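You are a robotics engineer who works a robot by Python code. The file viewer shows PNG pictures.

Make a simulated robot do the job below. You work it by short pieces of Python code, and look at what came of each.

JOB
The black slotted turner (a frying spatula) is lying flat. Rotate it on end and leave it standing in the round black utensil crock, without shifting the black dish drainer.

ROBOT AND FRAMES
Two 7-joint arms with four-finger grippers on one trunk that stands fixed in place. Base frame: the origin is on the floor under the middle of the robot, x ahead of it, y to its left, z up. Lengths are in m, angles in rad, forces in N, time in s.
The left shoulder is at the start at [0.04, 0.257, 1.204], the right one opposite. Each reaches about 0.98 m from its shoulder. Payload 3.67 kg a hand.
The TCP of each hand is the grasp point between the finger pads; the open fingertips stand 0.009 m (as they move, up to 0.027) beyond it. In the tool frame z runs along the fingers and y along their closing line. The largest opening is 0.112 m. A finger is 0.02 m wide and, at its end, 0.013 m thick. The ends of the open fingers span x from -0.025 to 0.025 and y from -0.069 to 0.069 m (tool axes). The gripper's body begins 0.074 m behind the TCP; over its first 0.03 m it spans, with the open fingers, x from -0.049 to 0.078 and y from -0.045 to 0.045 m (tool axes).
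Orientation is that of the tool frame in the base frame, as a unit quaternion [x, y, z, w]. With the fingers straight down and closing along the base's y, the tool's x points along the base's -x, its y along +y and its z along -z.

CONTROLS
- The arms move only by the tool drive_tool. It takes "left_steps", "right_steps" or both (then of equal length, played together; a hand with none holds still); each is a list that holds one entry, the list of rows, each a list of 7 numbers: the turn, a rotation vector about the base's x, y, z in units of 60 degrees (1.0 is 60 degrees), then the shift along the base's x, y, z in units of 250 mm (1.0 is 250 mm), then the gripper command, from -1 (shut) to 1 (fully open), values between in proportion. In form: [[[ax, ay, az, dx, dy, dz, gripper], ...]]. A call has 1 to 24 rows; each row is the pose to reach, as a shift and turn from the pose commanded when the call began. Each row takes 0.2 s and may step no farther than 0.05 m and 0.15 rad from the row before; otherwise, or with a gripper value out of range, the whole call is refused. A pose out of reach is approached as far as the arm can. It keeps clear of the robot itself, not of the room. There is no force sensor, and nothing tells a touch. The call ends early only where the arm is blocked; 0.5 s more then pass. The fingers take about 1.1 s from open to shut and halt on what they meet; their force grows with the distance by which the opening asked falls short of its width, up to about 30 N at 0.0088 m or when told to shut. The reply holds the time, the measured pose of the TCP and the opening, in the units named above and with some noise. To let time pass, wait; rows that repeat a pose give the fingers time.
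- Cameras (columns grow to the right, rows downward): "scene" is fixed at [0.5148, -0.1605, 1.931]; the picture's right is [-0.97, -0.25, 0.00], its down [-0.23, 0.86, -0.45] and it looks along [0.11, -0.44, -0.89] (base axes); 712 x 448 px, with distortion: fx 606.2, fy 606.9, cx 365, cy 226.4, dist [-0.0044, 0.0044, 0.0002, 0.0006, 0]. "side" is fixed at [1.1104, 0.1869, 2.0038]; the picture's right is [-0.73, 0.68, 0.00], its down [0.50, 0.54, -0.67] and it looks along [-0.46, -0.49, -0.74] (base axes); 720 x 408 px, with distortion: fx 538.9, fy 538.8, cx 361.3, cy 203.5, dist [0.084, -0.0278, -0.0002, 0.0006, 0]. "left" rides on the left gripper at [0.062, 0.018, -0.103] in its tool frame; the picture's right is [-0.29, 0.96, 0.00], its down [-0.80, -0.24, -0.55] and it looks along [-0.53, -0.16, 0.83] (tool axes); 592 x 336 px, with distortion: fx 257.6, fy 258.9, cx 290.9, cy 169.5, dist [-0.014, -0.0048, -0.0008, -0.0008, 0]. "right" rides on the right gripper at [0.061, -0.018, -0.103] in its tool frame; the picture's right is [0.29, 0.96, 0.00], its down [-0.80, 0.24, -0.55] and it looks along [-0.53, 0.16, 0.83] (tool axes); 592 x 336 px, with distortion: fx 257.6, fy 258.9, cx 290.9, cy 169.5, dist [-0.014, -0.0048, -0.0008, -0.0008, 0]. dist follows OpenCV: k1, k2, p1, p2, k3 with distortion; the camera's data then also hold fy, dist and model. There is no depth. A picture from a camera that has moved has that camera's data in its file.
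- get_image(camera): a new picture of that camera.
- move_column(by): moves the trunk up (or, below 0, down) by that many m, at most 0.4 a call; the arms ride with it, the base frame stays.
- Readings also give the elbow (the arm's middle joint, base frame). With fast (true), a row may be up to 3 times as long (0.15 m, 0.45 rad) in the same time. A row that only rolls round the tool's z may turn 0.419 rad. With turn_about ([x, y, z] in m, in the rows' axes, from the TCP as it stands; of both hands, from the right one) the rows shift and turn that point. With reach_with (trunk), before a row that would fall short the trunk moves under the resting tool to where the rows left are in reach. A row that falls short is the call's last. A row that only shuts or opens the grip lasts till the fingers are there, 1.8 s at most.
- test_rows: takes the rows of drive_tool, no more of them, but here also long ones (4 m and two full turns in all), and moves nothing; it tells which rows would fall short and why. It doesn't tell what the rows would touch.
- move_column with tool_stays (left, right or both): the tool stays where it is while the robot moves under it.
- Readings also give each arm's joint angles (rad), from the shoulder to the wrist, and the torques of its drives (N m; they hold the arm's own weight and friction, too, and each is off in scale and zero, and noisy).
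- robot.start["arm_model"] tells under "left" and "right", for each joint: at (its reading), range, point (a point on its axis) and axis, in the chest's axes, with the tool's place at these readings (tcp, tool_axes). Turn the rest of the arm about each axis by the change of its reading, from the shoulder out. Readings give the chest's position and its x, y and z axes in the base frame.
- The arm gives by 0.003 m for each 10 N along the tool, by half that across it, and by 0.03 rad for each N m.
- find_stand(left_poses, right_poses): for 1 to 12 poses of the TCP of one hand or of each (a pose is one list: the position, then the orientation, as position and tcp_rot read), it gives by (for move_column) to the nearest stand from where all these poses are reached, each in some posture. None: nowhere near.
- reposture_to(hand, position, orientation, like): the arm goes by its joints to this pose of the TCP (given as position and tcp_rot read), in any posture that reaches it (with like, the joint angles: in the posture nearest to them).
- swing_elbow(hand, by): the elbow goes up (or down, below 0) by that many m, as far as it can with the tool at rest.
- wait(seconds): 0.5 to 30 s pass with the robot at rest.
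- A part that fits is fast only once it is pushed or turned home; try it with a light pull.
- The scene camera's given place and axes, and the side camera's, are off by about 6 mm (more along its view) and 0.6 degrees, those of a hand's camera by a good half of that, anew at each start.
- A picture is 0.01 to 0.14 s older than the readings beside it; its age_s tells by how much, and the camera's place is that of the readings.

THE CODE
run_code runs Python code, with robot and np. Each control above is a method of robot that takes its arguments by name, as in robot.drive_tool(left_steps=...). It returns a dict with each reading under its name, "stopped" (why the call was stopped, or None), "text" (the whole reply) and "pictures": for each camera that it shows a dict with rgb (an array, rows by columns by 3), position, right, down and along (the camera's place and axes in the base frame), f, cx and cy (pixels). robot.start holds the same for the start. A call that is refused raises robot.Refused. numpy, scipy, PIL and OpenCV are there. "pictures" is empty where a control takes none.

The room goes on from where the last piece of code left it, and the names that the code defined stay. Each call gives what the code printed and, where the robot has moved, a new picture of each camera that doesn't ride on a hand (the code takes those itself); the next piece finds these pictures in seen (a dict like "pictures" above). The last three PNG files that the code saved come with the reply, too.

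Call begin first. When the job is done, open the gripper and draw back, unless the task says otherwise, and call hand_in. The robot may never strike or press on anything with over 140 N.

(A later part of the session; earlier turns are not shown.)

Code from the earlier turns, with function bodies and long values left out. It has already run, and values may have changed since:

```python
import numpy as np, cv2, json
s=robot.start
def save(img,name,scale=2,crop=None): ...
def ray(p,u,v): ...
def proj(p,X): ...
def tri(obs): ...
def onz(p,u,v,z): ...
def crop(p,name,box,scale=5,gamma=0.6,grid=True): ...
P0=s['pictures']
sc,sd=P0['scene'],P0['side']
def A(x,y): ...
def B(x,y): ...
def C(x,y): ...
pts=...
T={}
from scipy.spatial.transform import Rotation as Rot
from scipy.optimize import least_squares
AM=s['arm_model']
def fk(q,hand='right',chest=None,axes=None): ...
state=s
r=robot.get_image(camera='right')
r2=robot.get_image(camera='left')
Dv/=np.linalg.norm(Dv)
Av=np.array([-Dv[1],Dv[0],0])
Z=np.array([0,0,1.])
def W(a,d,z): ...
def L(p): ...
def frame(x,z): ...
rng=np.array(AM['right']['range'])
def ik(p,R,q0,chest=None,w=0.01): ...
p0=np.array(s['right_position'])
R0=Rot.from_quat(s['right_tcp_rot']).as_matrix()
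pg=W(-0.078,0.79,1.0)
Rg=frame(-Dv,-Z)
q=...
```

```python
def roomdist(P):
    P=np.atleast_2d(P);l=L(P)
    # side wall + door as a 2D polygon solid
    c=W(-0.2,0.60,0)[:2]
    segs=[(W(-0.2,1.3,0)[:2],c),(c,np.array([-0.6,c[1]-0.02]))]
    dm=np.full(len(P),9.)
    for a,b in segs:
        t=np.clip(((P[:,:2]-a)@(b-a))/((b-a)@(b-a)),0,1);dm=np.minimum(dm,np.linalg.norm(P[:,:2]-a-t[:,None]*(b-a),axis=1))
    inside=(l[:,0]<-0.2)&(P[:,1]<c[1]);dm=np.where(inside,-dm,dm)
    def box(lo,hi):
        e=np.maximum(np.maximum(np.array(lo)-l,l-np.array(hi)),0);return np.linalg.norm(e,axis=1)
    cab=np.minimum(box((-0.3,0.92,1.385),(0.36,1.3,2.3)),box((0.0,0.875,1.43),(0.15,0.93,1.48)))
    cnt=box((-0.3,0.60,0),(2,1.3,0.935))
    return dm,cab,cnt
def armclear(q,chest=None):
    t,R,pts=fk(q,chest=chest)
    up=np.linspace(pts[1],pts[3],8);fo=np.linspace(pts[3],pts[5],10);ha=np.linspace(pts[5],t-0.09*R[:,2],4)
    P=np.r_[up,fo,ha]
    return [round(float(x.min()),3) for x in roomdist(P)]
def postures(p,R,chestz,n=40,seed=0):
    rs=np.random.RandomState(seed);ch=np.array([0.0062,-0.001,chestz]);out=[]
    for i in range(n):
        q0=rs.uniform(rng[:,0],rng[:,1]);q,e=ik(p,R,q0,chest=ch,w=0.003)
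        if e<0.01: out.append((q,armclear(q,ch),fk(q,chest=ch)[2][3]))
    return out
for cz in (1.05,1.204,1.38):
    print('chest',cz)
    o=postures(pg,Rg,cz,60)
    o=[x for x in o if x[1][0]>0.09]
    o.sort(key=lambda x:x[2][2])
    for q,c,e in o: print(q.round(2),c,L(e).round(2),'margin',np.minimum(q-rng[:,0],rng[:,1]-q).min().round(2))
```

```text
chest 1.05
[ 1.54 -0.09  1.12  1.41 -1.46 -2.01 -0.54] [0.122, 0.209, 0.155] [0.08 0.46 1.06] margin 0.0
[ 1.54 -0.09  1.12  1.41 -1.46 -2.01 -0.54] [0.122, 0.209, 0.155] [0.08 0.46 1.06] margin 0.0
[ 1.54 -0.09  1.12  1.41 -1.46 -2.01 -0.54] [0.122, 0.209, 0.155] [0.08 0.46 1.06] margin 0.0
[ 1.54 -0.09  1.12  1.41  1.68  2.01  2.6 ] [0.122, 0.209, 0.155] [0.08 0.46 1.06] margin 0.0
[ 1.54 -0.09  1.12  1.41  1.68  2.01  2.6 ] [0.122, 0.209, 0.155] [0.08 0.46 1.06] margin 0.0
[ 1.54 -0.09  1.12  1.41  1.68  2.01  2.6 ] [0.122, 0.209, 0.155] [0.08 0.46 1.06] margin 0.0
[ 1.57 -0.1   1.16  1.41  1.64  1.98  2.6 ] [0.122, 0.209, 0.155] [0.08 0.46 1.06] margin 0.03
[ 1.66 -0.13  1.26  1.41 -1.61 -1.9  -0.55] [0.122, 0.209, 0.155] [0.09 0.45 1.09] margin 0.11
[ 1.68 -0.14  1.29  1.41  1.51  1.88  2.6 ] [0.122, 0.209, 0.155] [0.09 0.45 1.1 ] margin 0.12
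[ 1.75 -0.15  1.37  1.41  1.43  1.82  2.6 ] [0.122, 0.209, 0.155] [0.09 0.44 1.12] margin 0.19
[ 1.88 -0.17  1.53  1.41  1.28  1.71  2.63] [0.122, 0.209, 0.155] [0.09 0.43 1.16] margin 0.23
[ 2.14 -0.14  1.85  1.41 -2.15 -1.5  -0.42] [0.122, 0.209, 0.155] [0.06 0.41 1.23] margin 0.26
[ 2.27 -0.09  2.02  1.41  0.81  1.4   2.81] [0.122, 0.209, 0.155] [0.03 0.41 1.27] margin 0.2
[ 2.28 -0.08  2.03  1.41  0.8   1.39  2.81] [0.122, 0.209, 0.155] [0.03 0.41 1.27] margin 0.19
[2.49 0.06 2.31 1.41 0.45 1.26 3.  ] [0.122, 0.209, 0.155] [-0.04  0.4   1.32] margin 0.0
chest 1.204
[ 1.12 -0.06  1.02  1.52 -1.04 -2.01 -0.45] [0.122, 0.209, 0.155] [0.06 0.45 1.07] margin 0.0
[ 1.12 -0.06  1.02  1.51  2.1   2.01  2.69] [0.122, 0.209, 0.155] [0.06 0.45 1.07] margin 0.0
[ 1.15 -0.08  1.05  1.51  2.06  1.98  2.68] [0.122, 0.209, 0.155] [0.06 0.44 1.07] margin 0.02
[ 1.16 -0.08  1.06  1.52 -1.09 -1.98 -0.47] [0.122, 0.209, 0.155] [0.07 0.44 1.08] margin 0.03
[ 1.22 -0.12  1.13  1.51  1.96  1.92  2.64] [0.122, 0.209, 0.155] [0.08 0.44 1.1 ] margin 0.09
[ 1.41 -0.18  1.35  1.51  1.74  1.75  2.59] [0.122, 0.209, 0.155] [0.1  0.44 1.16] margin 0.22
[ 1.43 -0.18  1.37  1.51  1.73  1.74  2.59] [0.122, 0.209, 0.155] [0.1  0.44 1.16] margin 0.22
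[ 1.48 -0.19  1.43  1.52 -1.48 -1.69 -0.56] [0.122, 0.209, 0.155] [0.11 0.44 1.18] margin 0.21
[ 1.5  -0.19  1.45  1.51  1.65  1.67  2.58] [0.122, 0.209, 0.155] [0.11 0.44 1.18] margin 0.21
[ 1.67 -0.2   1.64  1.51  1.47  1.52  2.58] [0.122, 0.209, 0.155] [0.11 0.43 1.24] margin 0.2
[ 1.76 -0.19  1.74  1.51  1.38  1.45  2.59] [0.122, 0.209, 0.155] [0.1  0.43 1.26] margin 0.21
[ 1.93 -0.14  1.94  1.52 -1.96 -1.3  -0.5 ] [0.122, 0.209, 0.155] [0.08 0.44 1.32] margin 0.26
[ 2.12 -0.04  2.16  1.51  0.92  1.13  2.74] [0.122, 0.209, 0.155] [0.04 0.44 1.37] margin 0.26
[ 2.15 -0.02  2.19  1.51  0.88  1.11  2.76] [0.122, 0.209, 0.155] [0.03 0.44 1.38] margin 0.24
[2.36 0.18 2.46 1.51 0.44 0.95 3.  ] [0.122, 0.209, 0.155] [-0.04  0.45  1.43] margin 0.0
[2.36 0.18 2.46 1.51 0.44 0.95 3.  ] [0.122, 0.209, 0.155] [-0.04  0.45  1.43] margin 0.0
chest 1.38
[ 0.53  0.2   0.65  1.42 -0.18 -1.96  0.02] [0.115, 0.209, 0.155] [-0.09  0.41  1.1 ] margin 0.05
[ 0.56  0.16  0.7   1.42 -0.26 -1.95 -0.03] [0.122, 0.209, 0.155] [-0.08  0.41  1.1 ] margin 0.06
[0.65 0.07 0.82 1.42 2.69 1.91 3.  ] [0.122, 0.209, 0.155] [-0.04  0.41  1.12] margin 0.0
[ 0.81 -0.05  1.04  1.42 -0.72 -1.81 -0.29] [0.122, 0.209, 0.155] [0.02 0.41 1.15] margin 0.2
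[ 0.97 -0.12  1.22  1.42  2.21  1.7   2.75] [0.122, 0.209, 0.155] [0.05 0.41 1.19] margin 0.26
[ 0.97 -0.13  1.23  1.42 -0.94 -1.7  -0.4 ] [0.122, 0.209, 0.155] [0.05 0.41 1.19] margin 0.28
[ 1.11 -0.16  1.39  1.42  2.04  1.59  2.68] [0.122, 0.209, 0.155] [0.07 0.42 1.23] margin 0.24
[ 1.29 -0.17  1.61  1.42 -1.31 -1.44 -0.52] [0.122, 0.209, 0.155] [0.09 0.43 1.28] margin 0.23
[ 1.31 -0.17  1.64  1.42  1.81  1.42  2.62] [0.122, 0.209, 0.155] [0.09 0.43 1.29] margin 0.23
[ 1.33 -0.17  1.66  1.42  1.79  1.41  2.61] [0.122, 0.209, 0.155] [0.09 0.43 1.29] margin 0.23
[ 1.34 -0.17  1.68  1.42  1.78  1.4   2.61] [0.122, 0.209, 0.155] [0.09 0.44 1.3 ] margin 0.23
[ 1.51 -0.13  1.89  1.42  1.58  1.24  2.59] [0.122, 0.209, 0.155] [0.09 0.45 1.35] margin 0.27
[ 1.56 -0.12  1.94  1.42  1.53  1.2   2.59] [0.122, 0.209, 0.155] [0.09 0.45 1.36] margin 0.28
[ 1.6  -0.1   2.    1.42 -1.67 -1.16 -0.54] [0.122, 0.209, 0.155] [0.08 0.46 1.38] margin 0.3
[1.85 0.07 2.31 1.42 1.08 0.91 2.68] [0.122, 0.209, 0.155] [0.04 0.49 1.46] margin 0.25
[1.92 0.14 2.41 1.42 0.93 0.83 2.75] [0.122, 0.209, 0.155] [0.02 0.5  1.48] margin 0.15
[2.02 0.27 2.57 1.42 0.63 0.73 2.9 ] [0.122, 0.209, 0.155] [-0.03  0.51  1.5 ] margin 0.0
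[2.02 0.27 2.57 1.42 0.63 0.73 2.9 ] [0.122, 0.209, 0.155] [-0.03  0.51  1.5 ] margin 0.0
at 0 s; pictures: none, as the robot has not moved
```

```python
def ik3(p,R,q0,q3,chest):
    def f(q):
        t,Rq,_=fk(q,chest=chest)
        return np.r_[(t-p)*5,Rot.from_matrix(Rq@R.T).as_rotvec(),q[2]-q3]
    o=least_squares(f,np.clip(q0,rng[:,0]+1e-3,rng[:,1]-1e-3),bounds=(rng[:,0],rng[:,1]))
    return o.x,np.linalg.norm(o.fun[:6])
for cz in (0.95,1.05,1.204,1.30,1.38):
    ch=np.array([0.0062,-0.001,cz])
    for q3 in (-2.55,-2.3,-1.0,-0.5,0.0):
        q0=np.array([2.6,1.25,-2.46,1.41,-1.32,1.72,-2.34]) if q3<-2 else np.array([0.53,0.4,0,1.42,0.2,-1.96,0.02])
        q,e=ik3(pg,Rg,q0,q3,ch);print(cz,q.round(2),round(e,3),armclear(q,ch),L(fk(q,chest=ch)[2][3]).round(2))
print('crock, camera up')
pc=W(0.21,0.98,1.15);zc=np.array([0.95,-0.3,0]);
for nm,Rc_ in (('x up',frame(Z,zc)),('x down',frame(-Z,zc))):
  for cz in (1.204,1.38):
    print(nm,cz)
    o=postures(pc,Rc_,cz,30);o.sort(key=lambda x:x[0][2])
    for q,c,e in o: print(q.round(2),c,L(e).round(2))
```

```text
0.32  0.52  1.05]
1.05 [ 1.05  1.3  -0.52  1.5   1.37 -2.01  0.82] 0.095 [-0.037, 0.225, 0.121] [-0.33  0.51  1.02]
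1.05 [ 0.66  1.25 -0.06  1.6   1.29 -2.01  0.81] 0.206 [-0.038, 0.246, 0.102] [-0.34  0.5   0.98]
1.204 [ 2.43  1.34 -2.55  1.51 -1.39  1.45 -2.31] 0.0 [-0.038, 0.209, 0.155] [-0.35  0.5   1.26]
1.204 [ 2.24  1.38 -2.3   1.51 -1.45  1.51 -2.31] 0.0 [-0.04, 0.209, 0.155] [-0.35  0.5   1.24]
1.204 [ 1.1   1.4  -1.    1.52  1.49 -1.68  0.84] 0.0 [-0.041, 0.209, 0.155] [-0.35  0.5   1.18]
1.204 [ 0.71  1.31 -0.5   1.52  1.36 -1.78  0.82] 0.0 [-0.037, 0.209, 0.155] [-0.34  0.5   1.14]
1.204 [ 0.48  1.03 -0.01  1.53  1.02 -2.01  0.72] 0.021 [-0.015, 0.212, 0.154] [-0.3   0.49  1.06]
1.3 [ 2.22  1.31 -2.55  1.49 -1.38  1.24 -2.32] 0.0 [-0.037, 0.209, 0.155] [-0.34  0.51  1.34]
1.3 [ 2.03  1.36 -2.3   1.49 -1.45  1.3  -2.31] 0.0 [-0.039, 0.209, 0.155] [-0.34  0.51  1.32]
1.3 [ 0.92  1.38 -1.    1.49  1.46 -1.49  0.83] 0.0 [-0.04, 0.209, 0.155] [-0.35  0.5   1.26]
1.3 [ 0.53  1.28 -0.5   1.49  1.32 -1.6   0.81] 0.0 [-0.035, 0.209, 0.155] [-0.35  0.49  1.22]
1.3 [ 0.34  0.96  0.    1.49  0.94 -1.87  0.69] 0.0 [-0.005, 0.209, 0.155] [-0.3   0.47  1.12]
1.38 [ 2.01  1.23 -2.55  1.42 -1.32  1.05 -2.34] 0.0 [-0.031, 0.209, 0.155] [-0.31  0.52  1.41]
1.38 [ 1.84  1.29 -2.3   1.42 -1.42  1.12 -2.32] 0.0 [-0.035, 0.209, 0.155] [-0.32  0.52  1.39]
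1.38 [ 0.79  1.32 -1.    1.42  1.42 -1.35  0.82] 0.0 [-0.036, 0.209, 0.155] [-0.34  0.5   1.31]
1.38 [ 0.44  1.2  -0.5   1.42  1.25 -1.49  0.79] 0.0 [-0.028, 0.209, 0.155] [-0.34  0.49  1.27]
1.38 [ 0.27  0.88  0.    1.42  0.85 -1.75  0.64] 0.0 [0.002, 0.209, 0.155] [-0.29  0.46  1.17]
crock, camera up
x up 1.204
[ 1.71  0.97 -1.92  1.29 -0.14 -0.62 -1.22] [0.026, 0.236, 0.215] [-0.21  0.55  1.23]
[ 1.39  0.99 -1.44  1.29 -0.15 -0.6  -1.49] [0.023, 0.236, 0.215] [-0.21  0.55  1.17]
[ 1.03  0.89 -0.85  1.29 -0.15 -0.57 -1.87] [0.041, 0.236, 0.173] [-0.2   0.54  1.1 ]
[ 1.03  0.89 -0.85  1.29 -0.15 -0.57 -1.87] [0.041, 0.236, 0.173] [-0.2   0.54  1.1 ]
[ 0.92  0.82 -0.65  1.29 -0.14 -0.56 -2.04] [0.056, 0.236, 0.151] [-0.19  0.53  1.07]
[ 0.89  0.79 -0.58  1.29 -0.13 -0.55 -2.1 ] [0.063, 0.236, 0.144] [-0.18  0.53  1.06]
[ 0.89  0.79 -0.58  1.29 -0.13 -0.55 -2.1 ] [0.063, 0.236, 0.144] [-0.18  0.53  1.06]
[ 0.86  0.76 -0.52  1.29 -0.13 -0.55 -2.16] [0.07, 0.236, 0.138] [-0.18  0.52  1.05]
[ 0.86  0.75 -0.51  1.29 -0.13 -0.55 -2.17] [0.071, 0.236, 0.137] [-0.18  0.52  1.05]
[ 0.82  0.7  -0.42  1.29 -0.12 -0.54 -2.27] [0.083, 0.236, 0.128] [-0.17  0.52  1.04]
[ 0.8   0.66 -0.35  1.29 -0.11 -0.54 -2.34] [0.093, 0.236, 0.123] [-0.16  0.51  1.03]
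[ 0.75  0.4  -0.    1.29 -0.05 -0.52 -2.81] [0.157, 0.236, 0.106] [-0.09  0.48  0.99]
[ 0.79  0.14  0.31  1.29  0.02 -0.51  3.  ] [0.225, 0.236, 0.113] [-0.02  0.44  0.98]
[ 1.04 -0.23  0.87  1.29  0.12 -0.55  2.21] [0.304, 0.236, 0.161] [0.09 0.39 1.05]
[ 1.12 -0.29  1.02  1.29  0.14 -0.56  2.04] [0.305, 0.236, 0.175] [0.11 0.39 1.07]
[ 1.65 -0.36  1.83  1.29  0.14 -0.62  1.23] [0.305, 0.236, 0.215] [0.14 0.39 1.22]
[ 2.07 -0.06  2.57  1.29  0.07 -0.68  0.47] [0.283, 0.236, 0.215] [0.06 0.44 1.35]
x up 1.38
[ 1.43  0.83 -1.97  1.08 -0.51 -0.7  -0.76] [0.059, 0.236, 0.215] [-0.16  0.55  1.33]
[ 1.2   0.86 -1.55  1.08  2.53  0.63  2.19] [0.053, 0.236, 0.215] [-0.18  0.55  1.29]
[ 1.11  0.86 -1.41  1.08 -0.65 -0.6  -1.02] [0.054, 0.236, 0.215] [-0.18  0.54  1.27]
[ 1.05  0.85 -1.3   1.08 -0.67 -0.58 -1.07] [0.056, 0.236, 0.215] [-0.18  0.54  1.26]
[ 1.05  0.85 -1.28  1.08  2.47  0.58  2.06] [0.057, 0.236, 0.215] [-0.18  0.54  1.26]
[ 0.9   0.8  -1.    1.08  2.41  0.51  1.92] [0.066, 0.236, 0.215] [-0.18  0.52  1.23]
[ 0.8   0.75 -0.8   1.08 -0.76 -0.46 -1.35] [0.078, 0.236, 0.215] [-0.18  0.51  1.21]
[ 0.73  0.68 -0.62  1.08 -0.78 -0.41 -1.47] [0.093, 0.236, 0.215] [-0.17  0.5   1.19]
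[ 0.68  0.62 -0.47  1.08  2.36  0.36  1.54] [0.108, 0.236, 0.215] [-0.16  0.49  1.17]
[ 0.68  0.61 -0.47  1.08 -0.78 -0.36 -1.61] [0.108, 0.236, 0.215] [-0.16  0.49  1.17]
[ 0.67  0.61 -0.46  1.08 -0.78 -0.35 -1.61] [0.109, 0.236, 0.215] [-0.16  0.49  1.17]
[ 0.67  0.6  -0.43  1.08 -0.78 -0.35 -1.64] [0.111, 0.236, 0.215] [-0.16  0.48  1.16]
[ 0.64  0.55 -0.34  1.08  2.37  0.31  1.4 ] [0.123, 0.236, 0.215] [-0.15  0.48  1.15]
[ 0.64  0.55 -0.33  1.08  2.37  0.31  1.39] [0.123, 0.236, 0.215] [-0.15  0.48  1.15]
[ 0.61  0.45 -0.16  1.08 -0.7  -0.25 -2.  ] [0.147, 0.236, 0.208] [-0.12  0.46  1.14]
[ 0.61  0.43 -0.13  1.08 -0.68 -0.24 -2.05] [0.15, 0.236, 0.207] [-0.12  0.46  1.14]
[0.6  0.33 0.02 1.08 2.64 0.19 0.76] [0.172, 0.236, 0.202] [-0.1   0.44  1.13]
[ 0.6   0.31  0.06  1.08 -0.43 -0.18 -2.5 ] [0.178, 0.236, 0.201] [-0.09  0.44  1.12]
[ 0.61  0.3   0.08  1.08 -0.41 -0.18 -2.54] [0.18, 0.236, 0.201] [-0.09  0.44  1.12]
[0.61 0.26 0.14 1.08 2.86 0.17 0.4 ] [0.189, 0.236, 0.2] [-0.08  0.43  1.12]
[ 0.61  0.23  0.17  1.08 -0.19 -0.16 -2.86] [0.195, 0.236, 0.199] [-0.07  0.43  1.12]
[ 0.63  0.16  0.29  1.08  0.11 -0.16  2.99] [0.212, 0.236, 0.2] [-0.05  0.42  1.12]
[ 0.77 -0.09  0.73  1.08 -2.4   0.28 -1.27] [0.268, 0.236, 0.213] [0.03 0.39 1.14]
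[ 0.87 -0.18  0.95  1.08  0.78 -0.36  1.6 ] [0.286, 0.236, 0.215] [0.06 0.38 1.17]
[ 0.9  -0.2   1.01  1.08 -2.36  0.38 -1.6 ] [0.29, 0.236, 0.215] [0.07 0.38 1.18]
[ 1.23 -0.29  1.61  1.08 -2.48  0.58 -2.08] [0.305, 0.236, 0.215] [0.11 0.4  1.26]
[ 1.34 -0.27  1.8   1.08  0.6  -0.64  0.94] [0.305, 0.236, 0.215] [0.12 0.41 1.29]
x down 1.204
[ 1.52  1.   -1.64  1.29 -0.15 -0.61  1.76] [0.023, 0.236, 0.215] [-0.21  0.55  1.19]
[ 1.03  0.9  -0.87  1.29 -0.15 -0.57  1.28] [0.041, 0.236, 0.175] [-0.2   0.54  1.1 ]
[ 0.84  0.73 -0.47  1.29 -0.12 -0.54  0.93] [0.075, 0.236, 0.133] [-0.17  0.52  1.05]
[ 0.84  0.73 -0.47  1.29 -0.12 -0.54  0.93] [0.076, 0.236, 0.133] [-0.17  0.52  1.05]
[ 0.76  0.31  0.11  1.29 -0.02 -0.51  0.16] [0.183, 0.236, 0.108] [-0.07  0.46  0.98]
[ 0.77  0.21  0.23  1.29  0.01 -0.51 -0.02] [0.209, 0.236, 0.11] [-0.04  0.45  0.98]
[ 0.79  0.14  0.31  1.29  0.02 -0.51 -0.15] [0.226, 0.236, 0.114] [-0.02  0.44  0.98]
[ 0.9  -0.07  0.6   1.29  0.08 -0.53 -0.57] [0.276, 0.236, 0.136] [0.04 0.41 1.01]
[-1.15  2.28  0.75  1.29 -0.12 -0.65  2.22] [0.048, 0.236, 0.215] [-0.18  0.55  1.28]
[ 1.04 -0.23  0.87  1.29  0.12 -0.55 -0.93] [0.304, 0.236, 0.161] [0.09 0.39 1.05]
[ 1.07 -0.26  0.94  1.29  0.13 -0.55 -1.01] [0.305, 0.236, 0.167] [0.1  0.39 1.06]
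[ 1.16 -0.31  1.08  1.29  0.14 -0.56 -1.17] [0.305, 0.236, 0.181] [0.12 0.39 1.08]
[ 1.35 -0.37  1.37  1.29  0.15 -0.59 -1.47] [0.305, 0.236, 0.209] [0.14 0.38 1.14]
[ 1.95 -0.2   2.32  1.29  0.1  -0.66 -2.4 ] [0.305, 0.236, 0.215] [0.1  0.41 1.31]
x down 1.38
[ 1.19  0.86 -1.54  1.08 -0.62 -0.63  2.19] [0.053, 0.236, 0.215] [-0.18  0.54  1.29]
[ 1.13  0.86 -1.44  1.08  2.5   0.61 -1.  ] [0.054, 0.236, 0.215] [-0.18  0.54  1.28]
[ 0.9   0.8  -1.01  1.08 -0.73 -0.51  1.92] [0.066, 0.236, 0.215] [-0.18  0.52  1.23]
[ 0.72  0.67 -0.59  1.08 -0.78 -0.4   1.64] [0.096, 0.236, 0.215] [-0.17  0.5   1.18]
[ 0.71  0.67 -0.58  1.08  2.36  0.4  -1.5 ] [0.096, 0.236, 0.215] [-0.17  0.5   1.18]
[ 0.65  0.56 -0.36  1.08 -0.77 -0.32  1.42] [0.12, 0.236, 0.215] [-0.15  0.48  1.16]
[ 0.65  0.56 -0.35  1.08  2.37  0.32 -1.73] [0.121, 0.236, 0.215] [-0.15  0.48  1.16]
[ 0.61  0.42 -0.12  1.08  2.47  0.24 -2.07] [0.152, 0.236, 0.207] [-0.12  0.45  1.13]
[ 0.62  0.23  0.18  1.08 -0.16 -0.16  0.24] [0.196, 0.236, 0.199] [-0.07  0.43  1.12]
[ 0.62  0.2   0.23  1.08 -0.04 -0.16  0.06] [0.204, 0.236, 0.199] [-0.06  0.42  1.12]
[ 0.63  0.16  0.29  1.08  0.11 -0.16 -0.16] [0.213, 0.236, 0.2] [-0.05  0.42  1.12]
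[ 0.65  0.1   0.38  1.08  0.34 -0.17 -0.48] [0.226, 0.236, 0.201] [-0.03  0.41  1.12]
[ 0.66  0.07  0.43  1.08  0.44 -0.18 -0.64] [0.233, 0.236, 0.202] [-0.02  0.41  1.12]
[ 0.85 -0.17  0.91  1.08  0.78 -0.35 -1.5 ] [0.283, 0.236, 0.215] [0.05 0.38 1.16]
[ 0.89 -0.19  0.99  1.08  0.78 -0.38 -1.58] [0.289, 0.236, 0.215] [0.06 0.38 1.17]
[ 1.61 -0.13  2.33  1.08  0.39 -0.77 -2.57] [0.305, 0.236, 0.215] [0.1  0.45 1.37]
at 0 s; pictures: none, as the robot has not moved
```

```python
pr=r['pictures']['right'];pl=r2['pictures']['left']
for p,uv in [(pr,(537,115)),(pr,(535,15)),(pr,(537,190)),(pl,(580,320)),(pl,(500,240))]:
    print(uv,onz(p,*uv,0).round(2),onz(p,*uv,0.1).round(2))
print('side floor/other counter',onz(sd,548,60,0.93).round(2),onz(sd,678,60,0.93).round(2))
qs=np.array(s['right_joint angles'])
for cz in (1.204,1.36):
  ch=np.array([0.0062,-0.001,cz])
  for tp in ([0.56,-0.12,cz-0.05],[0.60,-0.20,cz-0.10]):
    for pitch in (0,30,60):
        pt=np.radians(pitch);dirh=np.array([1.,0,0])
        R=frame(-dirh,-Z*np.cos(pt)+dirh*np.sin(pt))
        for q3 in (0.3,1.0,1.4):
            qt,e=ik3(np.array(tp),R,np.array([1.0,-0.05,q3,1.5,-0.9,-1.6,-0.3]),q3,ch)
            if e>0.01: continue
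            tr=[qs+(qt-qs)*t for t in np.linspace(0,1,21)]
            cl=np.array([armclear(q,ch) for q in tr]).min(0);tc=np.array([fk(q,chest=ch)[0] for q in tr])
            print(cz,tp,pitch,qt.round(2),cl,'tcp box',tc.min(0).round(2),tc.max(0).round(2))
```

```text
(537, 115) [0.6  1.23 0.  ] [0.59 1.12 0.1 ]
(535, 15) [0.24 0.87 0.  ] [0.26 0.79 0.1 ]
(537, 190) [1.   1.63 0.  ] [0.96 1.49 0.1 ]
(580, 320) [3.87 2.08 0.  ] [3.59 1.92 0.1 ]
(500, 240) [2.27 1.06 0.  ] [2.13 0.97 0.1 ]
side floor/other counter [-0.49 -0.58  0.93] [-0.79 -0.28  0.93]
at 0 s; pictures: none, as the robot has not moved
```

```python
for cz in (1.37,):
  ch=np.array([0.0062,-0.001,cz])
  for tp in ([0.60,-0.2,1.2],[0.62,-0.30,1.2],[0.60,-0.40,1.18]):
    for pitch in (10,30,50):
        pt=np.radians(pitch);dirh=np.array([1.,-0.5,0]);dirh/=np.linalg.norm(dirh)
        R=frame(-dirh,-Z*np.cos(pt)+dirh*np.sin(pt))
        for q3 in (-0.3,0.3,0.8,1.2):
            qt,e=ik3(np.array(tp),R,np.array([0.7,-0.05,q3,1.5,-0.5,-1.6,-0.3]),q3,ch)
            if e>0.01: continue
            tr=[qs+(qt-qs)*t for t in np.linspace(0,1,21)]
            cl=np.array([armclear(q,ch) for q in tr]).min(0);tc=np.array([fk(q,chest=ch)[0] for q in tr])
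            print(cz,tp,pitch,qt.round(2),cl,'tcp box',tc.min(0).round(2),tc.max(0).round(2),'elb',fk(qt,chest=ch)[2][3].round(2))
```

```text
1.37 [0.6, -0.2, 1.2] 50 [ 0.34 -0.1  -0.3   2.11 -0.57 -1.73  0.47] [0.14  0.361 0.288] tcp box [ 0.41 -0.2   1.2 ] [0.65 0.29 1.58] elb [ 0.19 -0.21  1.05]
1.37 [0.62, -0.3, 1.2] 30 [ 0.64  0.45 -0.3   1.93  0.29 -2.01  0.77] [0.14  0.297 0.241] tcp box [ 0.53 -0.3   1.2 ] [0.74 0.18 1.57] elb [ 0.26 -0.4   1.13]
1.37 [0.62, -0.3, 1.2] 50 [ 0.44  0.43 -0.3   2.11 -0.06 -1.75  0.74] [0.14  0.327 0.237] tcp box [ 0.5 -0.3  1.2] [0.7  0.2  1.53] elb [ 0.21 -0.39  1.09]
1.37 [0.6, -0.4, 1.18] 30 [ 0.55  0.87 -0.3   1.97  0.65 -1.78  0.87] [0.039 0.238 0.274] tcp box [ 0.54 -0.4   1.18] [0.75 0.12 1.52] elb [ 0.19 -0.52  1.19]
1.37 [0.6, -0.4, 1.18] 30 [ 0.55 -0.12  0.3   1.97 -0.37 -1.91 -0.03] [0.14  0.212 0.293] tcp box [ 0.42 -0.4   1.18] [0.7  0.26 1.77] elb [ 0.25 -0.22  1.09]
1.37 [0.6, -0.4, 1.18] 50 [ 0.35  0.97 -0.3   2.15  0.36 -1.52  1.02] [0.018 0.275 0.28 ] tcp box [ 0.52 -0.4   1.18] [0.71 0.11 1.46] elb [ 0.14 -0.54  1.19]
1.37 [0.6, -0.4, 1.18] 50 [ 0.35 -0.27  0.3   2.15 -0.41 -1.49 -0.08] [0.14  0.248 0.303] tcp box [ 0.34 -0.4   1.18] [0.68 0.28 1.75] elb [ 0.19 -0.17  1.06]
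at 0 s; pictures: none, as the robot has not moved
```

```python
grip={'left':1.0,'right':1.0}
def upd(o):
    global state
    state=o;return o
def pose(h='right'): return np.array(state[h+'_position']),Rot.from_quat(state[h+'_tcp_rot']).as_matrix()
def show(h='right'):
    p,R=pose(h);q=np.array(state[h+'_joint angles'])
    print(h,'stop',state['stopped'],'p',p.round(4),'L',L(p).round(4),'open',state[h+'_opening'],'\n  q',q.round(2),'elbowL',L(state[h+'_elbow']).round(3),'chest z',state['chest position'][2],'\n  x',L(R[:,0]).round(3),'z',L(R[:,2]).round(3), 'clear',armclear(q) if h=='right' else '')
def rows_to(h,p=None,R=None,g=None,step=0.03,astep=0.1,n=None):
    p0,R0=pose(h);p=p0 if p is None else np.array(p);R=R0 if R is None else R
    g=grip[h] if g is None else g
    rv=Rot.from_matrix(R@R0.T).as_rotvec();dp=p-p0
    n=n or max(1,int(np.ceil(max(np.linalg.norm(dp)/step,np.linalg.norm(rv)/astep))))
    return [[*(rv*t/(np.pi/3)).tolist(),*(dp*t/0.25).tolist(),float(g)] for t in np.arange(1,n+1)/n]
def go(h,p=None,R=None,g=None,**k):
    rows=rows_to(h,p,R,g,**k)
    if g is not None: grip[h]=g
    o=upd(robot.drive_tool(**{h+'_steps':[rows]}));show(h);return o
def pic(c): return robot.get_image(camera=c)['pictures'][c]
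go('left',[0.47,0.33,1.154])
o=upd(robot.move_column(by=0.165));print(o['text'])
```

```text
left stop None p [0.4673 0.3316 1.1554] L [0.5614 0.1147 1.1554] open 0.112 
  q [ 1.96  1.24 -1.56  2.   -1.3   1.86 -2.35] elbowL [ 0.541 -0.269  1.26 ] chest z 1.2032 
  x [-0.683 -0.73   0.002] z [-0.001 -0.001 -1.   ] clear 
clock: 6.1
left_position: [0.4687, 0.3317, 1.3197]
left_tcp_rot: [0.0, 1.0, 0.0, -0.002]
left_opening: 0.112
left_joint angles: [1.979, 1.244, -1.585, 1.995, -1.292, 1.854, -2.351]
left_joint torques: [15.83, -4.87, 11.65, -2.62, 0.19, 0.4, -0.02]
left_elbow: [0.1695, 0.5782, 1.424]
right_position: [0.5604, -0.1228, 1.3163]
right_tcp_rot: [0.0, 1.0, 0.0, -0.001]
right_opening: 0.1121
right_joint angles: [2.327, 0.548, -2.119, 1.648, -0.951, 1.449, -2.258]
right_joint torques: [30.34, -0.08, 11.42, -10.0, 0.27, 0.28, 0.23]
right_elbow: [0.281, -0.4152, 1.5706]
trunk travel left (down, up): [-0.49, 0.024]
chest position: [0.0055, 0.0018, 1.3674]
chest axes: [[1.0, 0.0, -0.0045], [0.0, 1.0, -0.001], [0.0045, 0.001, 1.0]]
at 6 s; pictures: scene, side
```

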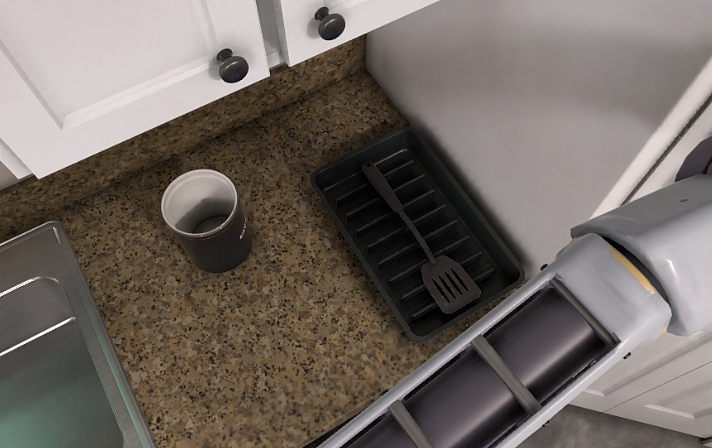

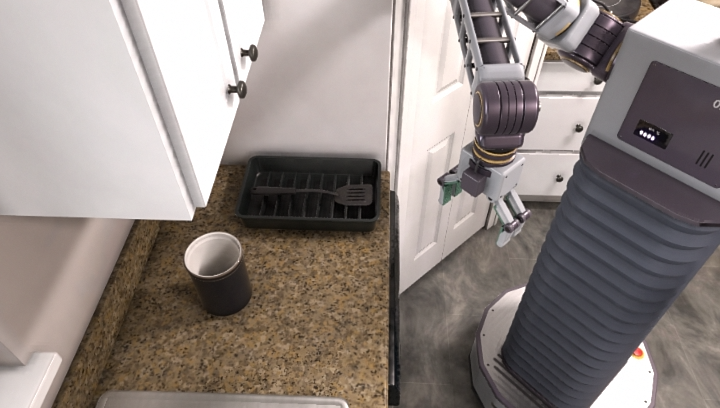

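```python
def ikw(w,q3,q0):
    def f(x):
        q=np.array([x[0],x[1],q3,x[2],0,0,0]);return fk(q)[2][5]-w
    o=least_squares(f,[q0[0],q0[1],q0[3]]);return np.array([o.x[0],o.x[1],q3,o.x[2]])
def seg(qa,qb):
    tr=[qa+(qb-qa)*t for t in np.linspace(0,1,21)]
    cl=np.array([armclear(q) for q in tr]).min(0);tc=np.array([fk(q)[0] for q in tr])
    d=tc[-1]-tc[0];t=np.clip((tc-tc[0])@d/(d@d),0,1);dev=np.linalg.norm(tc-tc[0]-t[:,None]*d,axis=1).max()
    print(qb.round(2),'clear',cl,'dev %.3f sink %.3f'%(dev,min(tc[0,2],tc[-1,2])-tc[:,2].min()),'tcp',tc[-1].round(2),L(tc[-1]).round(2),'elb',fk(qb)[2][3].round(2),'z',fk(qb)[1][:,2].round(2))
qs=np.array(state['right_joint angles'])
spec=[([0.55,-0.12,1.50],-1.6,[-0.9,0.6,-1.7]),
      ([0.55,-0.12,1.44],-1.0,[-0.8,-0.2,-1.1]),
      ([0.55,-0.15,1.38],-0.4,[-0.6,-0.9,-0.5]),
      ([0.55,-0.32,1.36],0.15,[-0.5,-1.4,-0.1]),
      ([0.52,-0.46,1.36],0.65,[-0.6,-1.75,-0.1])]
hops=[];qa=qs
for w,q3,wr in spec:
    qb=np.r_[ikw(np.array(w),q3,qa),wr];seg(qa,qb);hops.append(qb);qa=qb
```

```text
[ 1.85  0.67 -1.6   1.71 -0.9   0.6  -1.7 ] clear [0.111 0.345 0.486] dev 0.045 sink 0.007 tcp [0.6  0.07 1.41] [0.47 0.39 1.41] elb [ 0.32 -0.45  1.45] z [ 0.23  0.88 -0.42]
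[ 1.24  0.58 -1.    1.75 -0.8  -0.2  -1.1 ] clear [0.111 0.34  0.356] dev 0.058 sink 0.000 tcp [0.68 0.02 1.55] [0.48 0.48 1.55] elb [ 0.34 -0.42  1.29] z [0.57 0.65 0.49]
[ 0.71  0.2  -0.4   1.79 -0.6  -0.9  -0.5 ] clear [0.138 0.305 0.259] dev 0.047 sink 0.000 tcp [ 0.76 -0.2   1.43] [0.38 0.69 1.43] elb [ 0.29 -0.31  1.12] z [ 0.95 -0.21  0.21]
[ 0.58  0.01  0.15  1.82 -0.5  -1.4  -0.1 ] clear [0.243 0.188 0.259] dev 0.036 sink 0.000 tcp [ 0.7  -0.44  1.25] [0.16 0.81 1.25] elb [ 0.26 -0.26  1.09] z [ 0.68 -0.53 -0.5 ]
[ 0.76 -0.17  0.65  1.79 -0.6  -1.75 -0.1 ] clear [0.219 0.186 0.277] dev 0.025 sink 0.000 tcp [ 0.6  -0.53  1.17] [0.03 0.8  1.17] elb [ 0.3  -0.21  1.13] z [ 0.37 -0.3  -0.88]
at 6 s; pictures: none, as the robot has not moved
```

```python
def hop(q):
    p,R,_=fk(q)
    o=upd(robot.reposture_to(hand='right',position=p.tolist(),orientation=Rot.from_matrix(R).as_quat().tolist(),like=[float(x) for x in q]));show()
    return np.abs(np.array(o['right_joint angles'])-q).max()
for q in hops[:3]:
    e=hop(q);print('dq',e,state['clock'])
    if e>0.35 or state['stopped']: break
```

```text
right stop None p [0.6018 0.0747 1.4067] L [0.4657 0.3884 1.4067] open 0.1121 
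  q [ 1.84  0.68 -1.58  1.73 -0.93  0.61 -1.67] elbowL [-0.112  0.548  1.446] chest z 1.3682 
  x [-0.319 -0.894  0.314] z [ 0.8   -0.432 -0.418] clear [0.108, 0.344, 0.513]
dq 0.030000000000000027 9.3
Traceback (most recent call last):
  File "code12", line 7, in <module>
    e=hop(q);print('dq',e,state['clock'])
  File "code12", line 4, in hop
    o=upd(robot.reposture_to(hand='right',position=p.tolist(),orientation=Rot.from_matrix(R).as_quat().tolist(),like=[float(x) for x in q]));show()
          ~~~~~~~~~~~~~~~~~~^^^^^^^^^^^^^^^^^^^^^^^^^^^^^^^^^^^^^^^^^^^^^^^^^^^^^^^^^^^^^^^^^^^^^^^^^^^^^^^^^^^^^^^^^^^^^^^^^^^^^^^^^^^^^^^
Refused: it found no way there; nothing moved
at 9 s; pictures: scene, side
```

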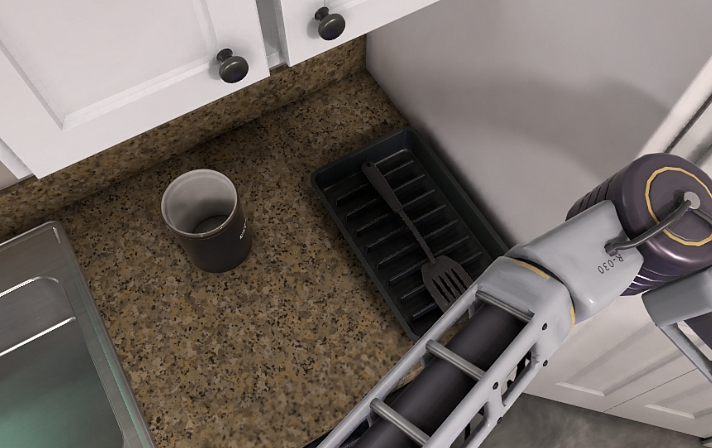

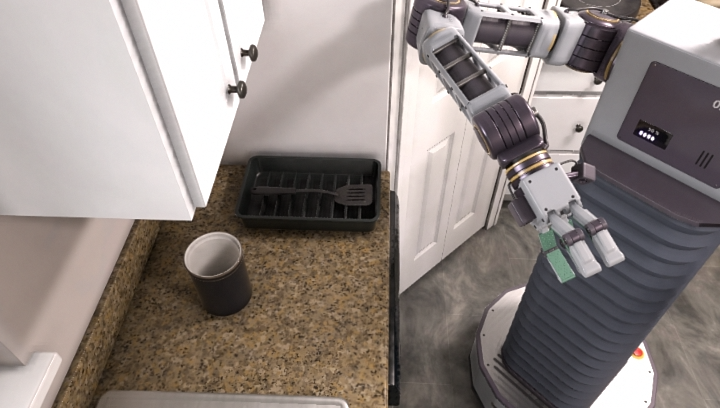

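```python
qa=np.array(state['right_joint angles'])
cands=[np.r_[ikw(np.array([0.55,-0.12,1.42]),-0.9,qa),[-0.8,-0.65,-1.1]],hops[2]]
for q in cands: seg(qa,q)
for q in cands:
    try:
        print(hop(q));break
    except robot.Refused as e: print(e)
```

```text
[ 1.12  0.53 -0.9   1.76 -0.8  -0.65 -1.1 ] clear [0.108 0.339 0.324] dev 0.097 sink 0.000 tcp [ 0.72 -0.07  1.55] [0.44 0.58 1.55] elb [ 0.33 -0.41  1.25] z [0.77 0.22 0.6 ]
[ 0.71  0.2  -0.4   1.79 -0.6  -0.9  -0.5 ] clear [0.108 0.304 0.258] dev 0.185 sink 0.000 tcp [ 0.76 -0.2   1.43] [0.38 0.69 1.43] elb [ 0.29 -0.31  1.13] z [ 0.95 -0.21  0.21]
it found no way there; nothing moved
it found no way there; nothing moved
at 9 s; pictures: scene, side
```

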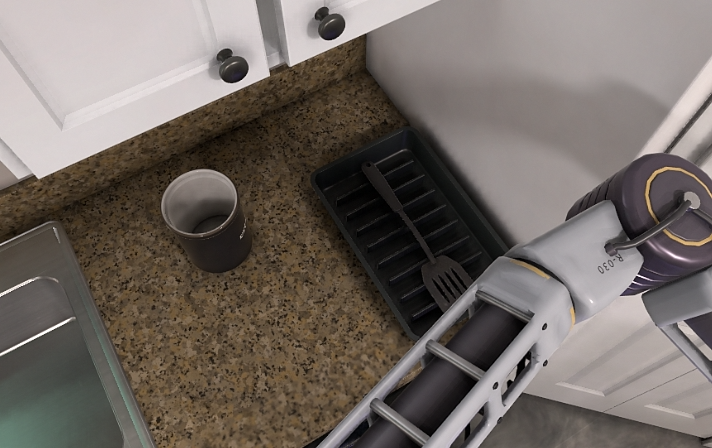

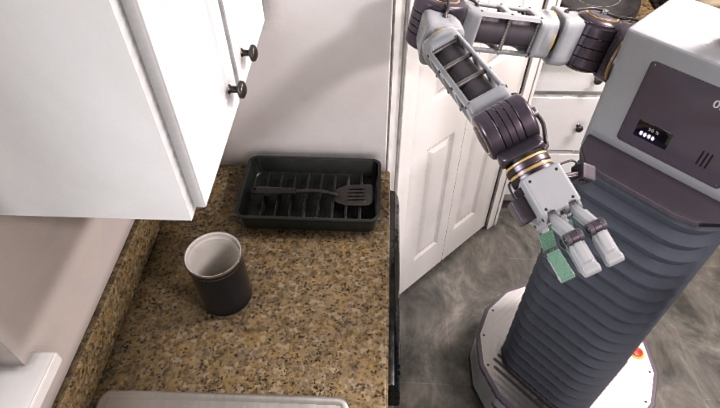

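```python
p,R=pose()
go('right',p+np.array([0.02,0.08,0]))
qa=np.array(state['right_joint angles']);w=fk(qa)[2][5];print(w)
for q3 in (-1.2,-0.9,-0.6):
    q=np.r_[ikw(w+np.array([0,0,-0.04]),q3,qa),qa[4:]];seg(qa,q)
```

```text
right stop None p [0.6222 0.1558 1.4077] L [0.5389 0.3479 1.4077] open 0.1121 
  q [ 1.84  0.46 -1.59  1.55 -0.97  0.57 -1.61] elbowL [-0.035  0.524  1.455] chest z 1.367 
  x [-0.318 -0.894  0.314] z [ 0.798 -0.432 -0.42 ] clear [0.187, 0.356, 0.524]
[ 0.56526542 -0.03784866  1.50366092]
[ 1.45  0.42 -1.2   1.59 -0.97  0.57 -1.61] clear [0.187 0.351 0.413] dev 0.011 sink 0.000 tcp [0.58 0.18 1.44] [0.53 0.3  1.44] elb [ 0.37 -0.37  1.34] z [ 0.08  0.99 -0.12]
[ 1.22  0.29 -0.9   1.59 -0.97  0.57 -1.61] clear [0.187 0.353 0.351] dev 0.044 sink 0.000 tcp [0.57 0.18 1.5 ] [0.52 0.29 1.5 ] elb [ 0.37 -0.33  1.27] z [0.03 0.99 0.17]
[ 1.02  0.08 -0.6   1.59 -0.97  0.57 -1.61] clear [0.187 0.355 0.316] dev 0.104 sink 0.000 tcp [0.57 0.15 1.58] [0.5  0.31 1.58] elb [ 0.35 -0.26  1.21] z [0.02 0.86 0.5 ]
at 10 s; pictures: scene, side
```

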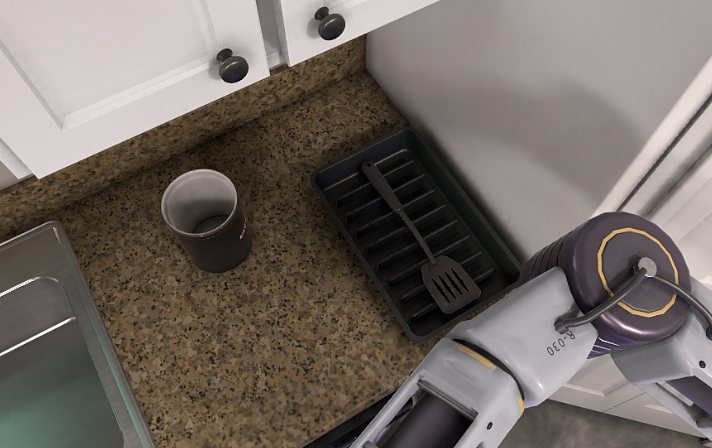

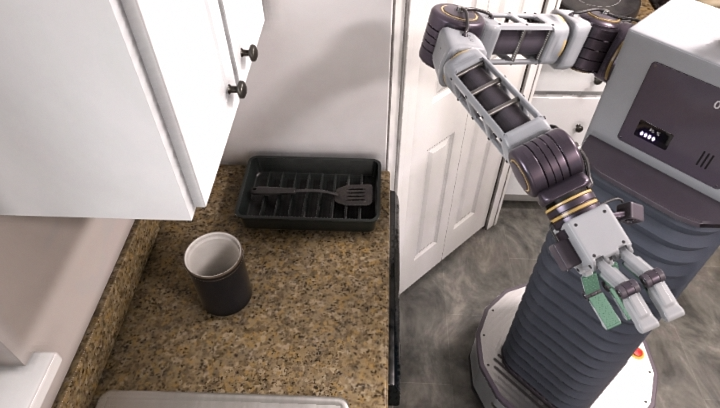

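```python
cands=[np.r_[ikw(np.array([0.56,-0.08,1.43]),-0.9,qa),[-0.8,-0.65,-1.1]],np.r_[qa[:4],[-0.9,-0.6,-1.4]]]
for q in cands: seg(qa,q)
for q in cands:
    try:
        print(hop(q));break
    except robot.Refused as e: print(e)
```

```text
[ 1.15  0.42 -0.9   1.68 -0.8  -0.65 -1.1 ] clear [0.187 0.35  0.328] dev 0.098 sink 0.000 tcp [ 0.73 -0.03  1.56] [0.48 0.55 1.56] elb [ 0.35 -0.37  1.25] z [0.77 0.22 0.6 ]
[ 1.84  0.46 -1.59  1.55 -0.9  -0.6  -1.4 ] clear [0.187 0.356 0.524] dev 0.037 sink 0.000 tcp [0.69 0.09 1.63] [0.54 0.44 1.63] elb [ 0.36 -0.38  1.46] z [0.56 0.58 0.59]
it found no way there; nothing moved
right stop None p [0.6881 0.0911 1.6339] L [0.5366 0.4402 1.6339] open 0.1121 
  q [ 2.05  0.43 -1.85  1.57 -0.84 -0.73 -1.24] elbowL [-0.04   0.505  1.516] chest z 1.3683 
  x [-0.38  -0.765  0.521] z [0.805 0.004 0.593] clear [0.188, 0.377, 0.565]
0.2549999999999999
at 14 s; pictures: scene, side
```

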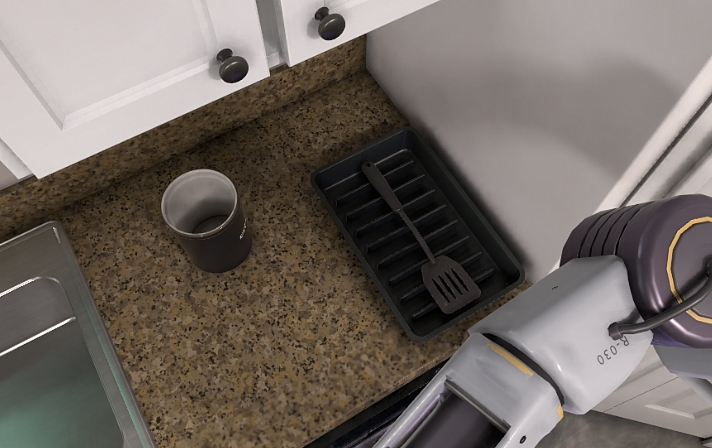

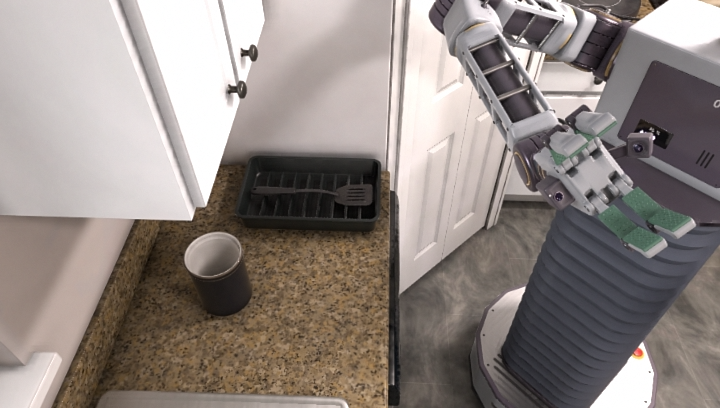

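```python
o=upd(robot.swing_elbow(hand='right',by=-0.3));print(o['text']);show()
```

```text
clock: 17.2
left_position: [0.4689, 0.3325, 1.322]
left_tcp_rot: [0.0, 1.0, 0.0, -0.001]
left_opening: 0.112
left_joint angles: [1.995, 1.243, -1.6, 1.997, -1.288, 1.848, -2.349]
left_joint torques: [15.51, -5.23, 11.38, -3.07, 0.13, 0.28, -0.05]
left_elbow: [0.1738, 0.5796, 1.4278]
right_position: [0.6883, 0.0914, 1.6335]
right_tcp_rot: [0.304, 0.334, 0.892, 0.022]
right_opening: 0.1121
right_joint angles: [1.183, 0.173, -0.728, 1.571, -0.215, -0.187, -2.868]
right_joint torques: [34.84, -1.65, 10.39, 8.29, -0.03, 0.56, 0.41]
right_elbow: [0.3718, -0.2978, 1.2593]
right hand out of reach, approached as far as the arm can: row 1
trunk travel left (down, up): [-0.49, 0.024]
chest position: [0.0067, 0.003, 1.3683]
chest axes: [[1.0, 0.0, -0.0047], [0.0, 1.0, -0.0017], [0.0047, 0.0017, 1.0]]
right stop None p [0.6883 0.0914 1.6335] L [0.537  0.4402 1.6335] open 0.1121 
  q [ 1.18  0.17 -0.73  1.57 -0.22 -0.19 -2.87] elbowL [0.037 0.475 1.259] chest z 1.3683 
  x [-0.379 -0.76   0.528] z [0.806 0.009 0.592] clear [0.27, 0.425, 0.349]
at 17 s; pictures: scene, side
```

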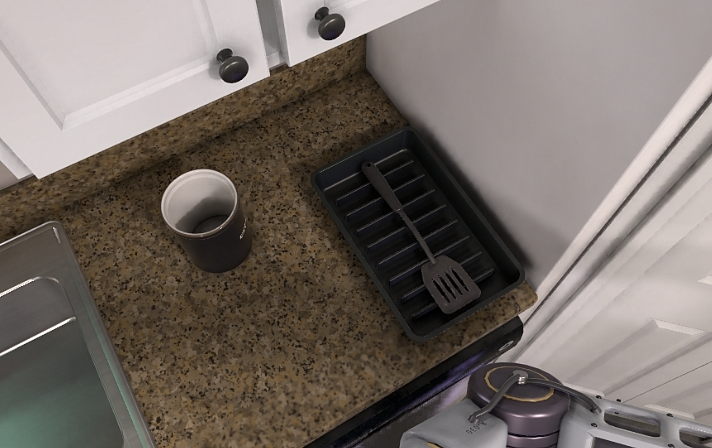

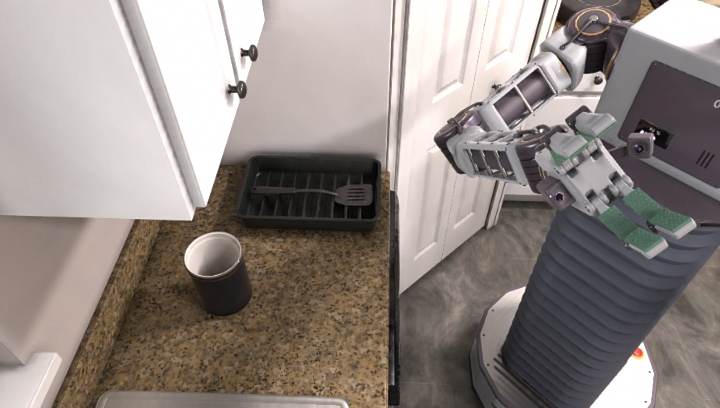

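```python
def rows_path(h,poses,g=None):
    p0,R0=pose(h);g=grip[h] if g is None else g
    return [[*(Rot.from_matrix(R@R0.T).as_rotvec()/(np.pi/3)).tolist(),*((p-p0)/0.25).tolist(),float(g)] for p,R in poses]
def ortho(R):
    U,_,Vt=np.linalg.svd(R);return U@Vt
def jpath(qb,frac=1.0,step=0.035,astep=0.11):
    qa=np.array(state['right_joint angles']);p0,R0=pose();pa,Ra,_=fk(qa);Ra=ortho(Ra)
    for n in range(1,25):
        ps=[]
        for t in np.arange(0,n+1)/n*frac:
            p,R,_=fk(qa+(qb-qa)*t);ps.append((p-pa+p0,ortho(R)@Ra.T@R0))
        if all(np.linalg.norm(b[0]-a[0])<step and Rot.from_matrix(b[1]@a[1].T).magnitude()<astep for a,b in zip(ps,ps[1:])): break
    o=upd(robot.drive_tool(right_steps=[rows_path('right',ps[1:])]));print('aim',(qa+(qb-qa)*frac).round(2));show();return o
qa=np.array(state['right_joint angles'])
qb=np.r_[ikw(np.array([0.53,-0.13,1.38]),-0.4,qa),[-0.5,-0.9,-0.9]];seg(qa,qb)
jpath(qb,0.5)
jpath(qb,1.0)
```

```text
[ 0.66  0.15 -0.4   1.85 -0.5  -0.9  -0.9 ] clear [0.262 0.34  0.264] dev 0.027 sink 0.000 tcp [ 0.75 -0.15  1.42] [0.4  0.65 1.42] elb [ 0.28 -0.29  1.11] z [ 0.98 -0.11  0.16]
aim [ 0.92  0.16 -0.56  1.71 -0.36 -0.54 -1.88]
right stop None p [ 0.7445 -0.0196  1.5396] L [0.4943 0.557  1.5396] open 0.1121 
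  q [ 0.83 -0.02 -0.39  1.71 -0.2  -0.48 -2.27] elbowL [0.046 0.395 1.154] chest z 1.3703 
  x [-0.554  0.179  0.813] z [0.787 0.43  0.442] clear [0.308, 0.411, 0.302]
aim [ 0.66  0.15 -0.4   1.85 -0.5  -0.9  -0.9 ]
right stop None p [ 0.7531 -0.1551  1.4125] L [0.4013 0.6559 1.4125] open 0.1121 
  q [ 0.57 -0.17 -0.19  1.85 -0.53 -0.76 -1.25] elbowL [0.032 0.316 1.097] chest z 1.371 
  x [-0.802  0.597 -0.024] z [0.588 0.794 0.153] clear [0.308, 0.34, 0.329]
at 23 s; pictures: scene, side
```

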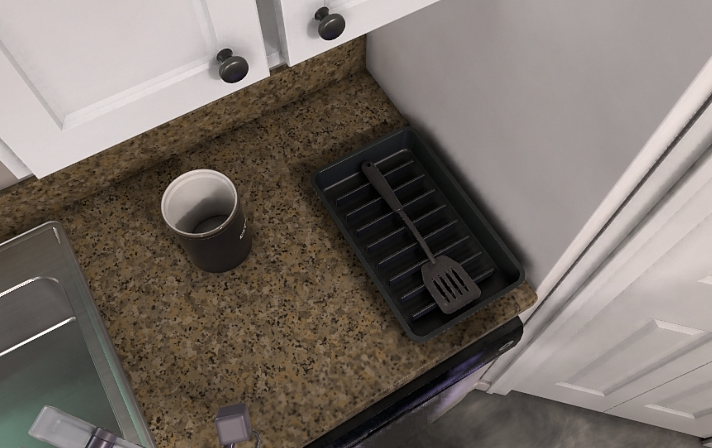

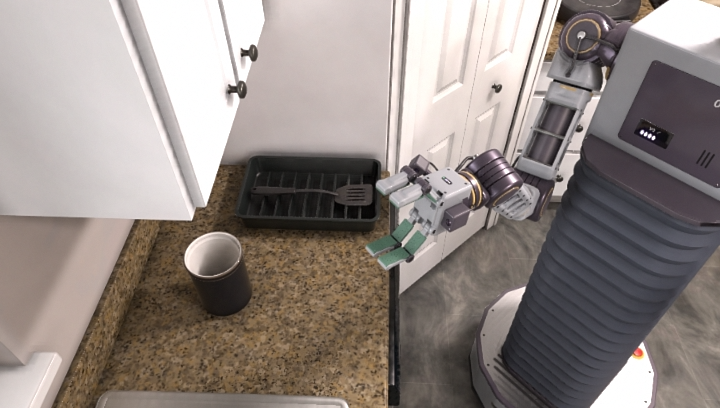

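```python
qa=np.array(state['right_joint angles'])
qb=np.r_[ikw(np.array([0.52,-0.33,1.36]),0.25,qa),[-0.45,-1.5,-0.15]];seg(qa,qb)
jpath(qb,0.5)
jpath(qb,1.0)
V={}
V['v1']=pic('right');save(V['v1']['rgb'],'a.png',2)
```

```text
[ 0.53 -0.11  0.25  1.92 -0.45 -1.5  -0.15] clear [0.29  0.221 0.297] dev 0.033 sink 0.000 tcp [ 0.67 -0.42  1.22] [0.15 0.78 1.22] elb [ 0.25 -0.22  1.09] z [ 0.66 -0.42 -0.62]
aim [ 0.55 -0.14  0.03  1.88 -0.49 -1.13 -0.7 ]
right stop None p [ 0.7407 -0.3098  1.3144] L [0.2798 0.7525 1.3144] open 0.1121 
  q [ 0.55 -0.18  0.06  1.89 -0.5  -1.1  -0.73] elbowL [0.03  0.316 1.094] chest z 1.3713 
  x [-0.778  0.146 -0.611] z [ 0.358  0.902 -0.241] clear [0.307, 0.244, 0.322]
aim [ 0.53 -0.11  0.25  1.92 -0.45 -1.5  -0.15]
right stop None p [ 0.6731 -0.4262  1.2166] L [0.1486 0.7827 1.2166] open 0.1121 
  q [ 0.55 -0.16  0.29  1.92 -0.48 -1.48 -0.2 ] elbowL [0.016 0.325 1.088] chest z 1.3682 
  x [-0.361 -0.544 -0.758] z [ 0.151  0.768 -0.623] clear [0.294, 0.227, 0.302]
at 27 s; pictures: scene, side, a.png
```

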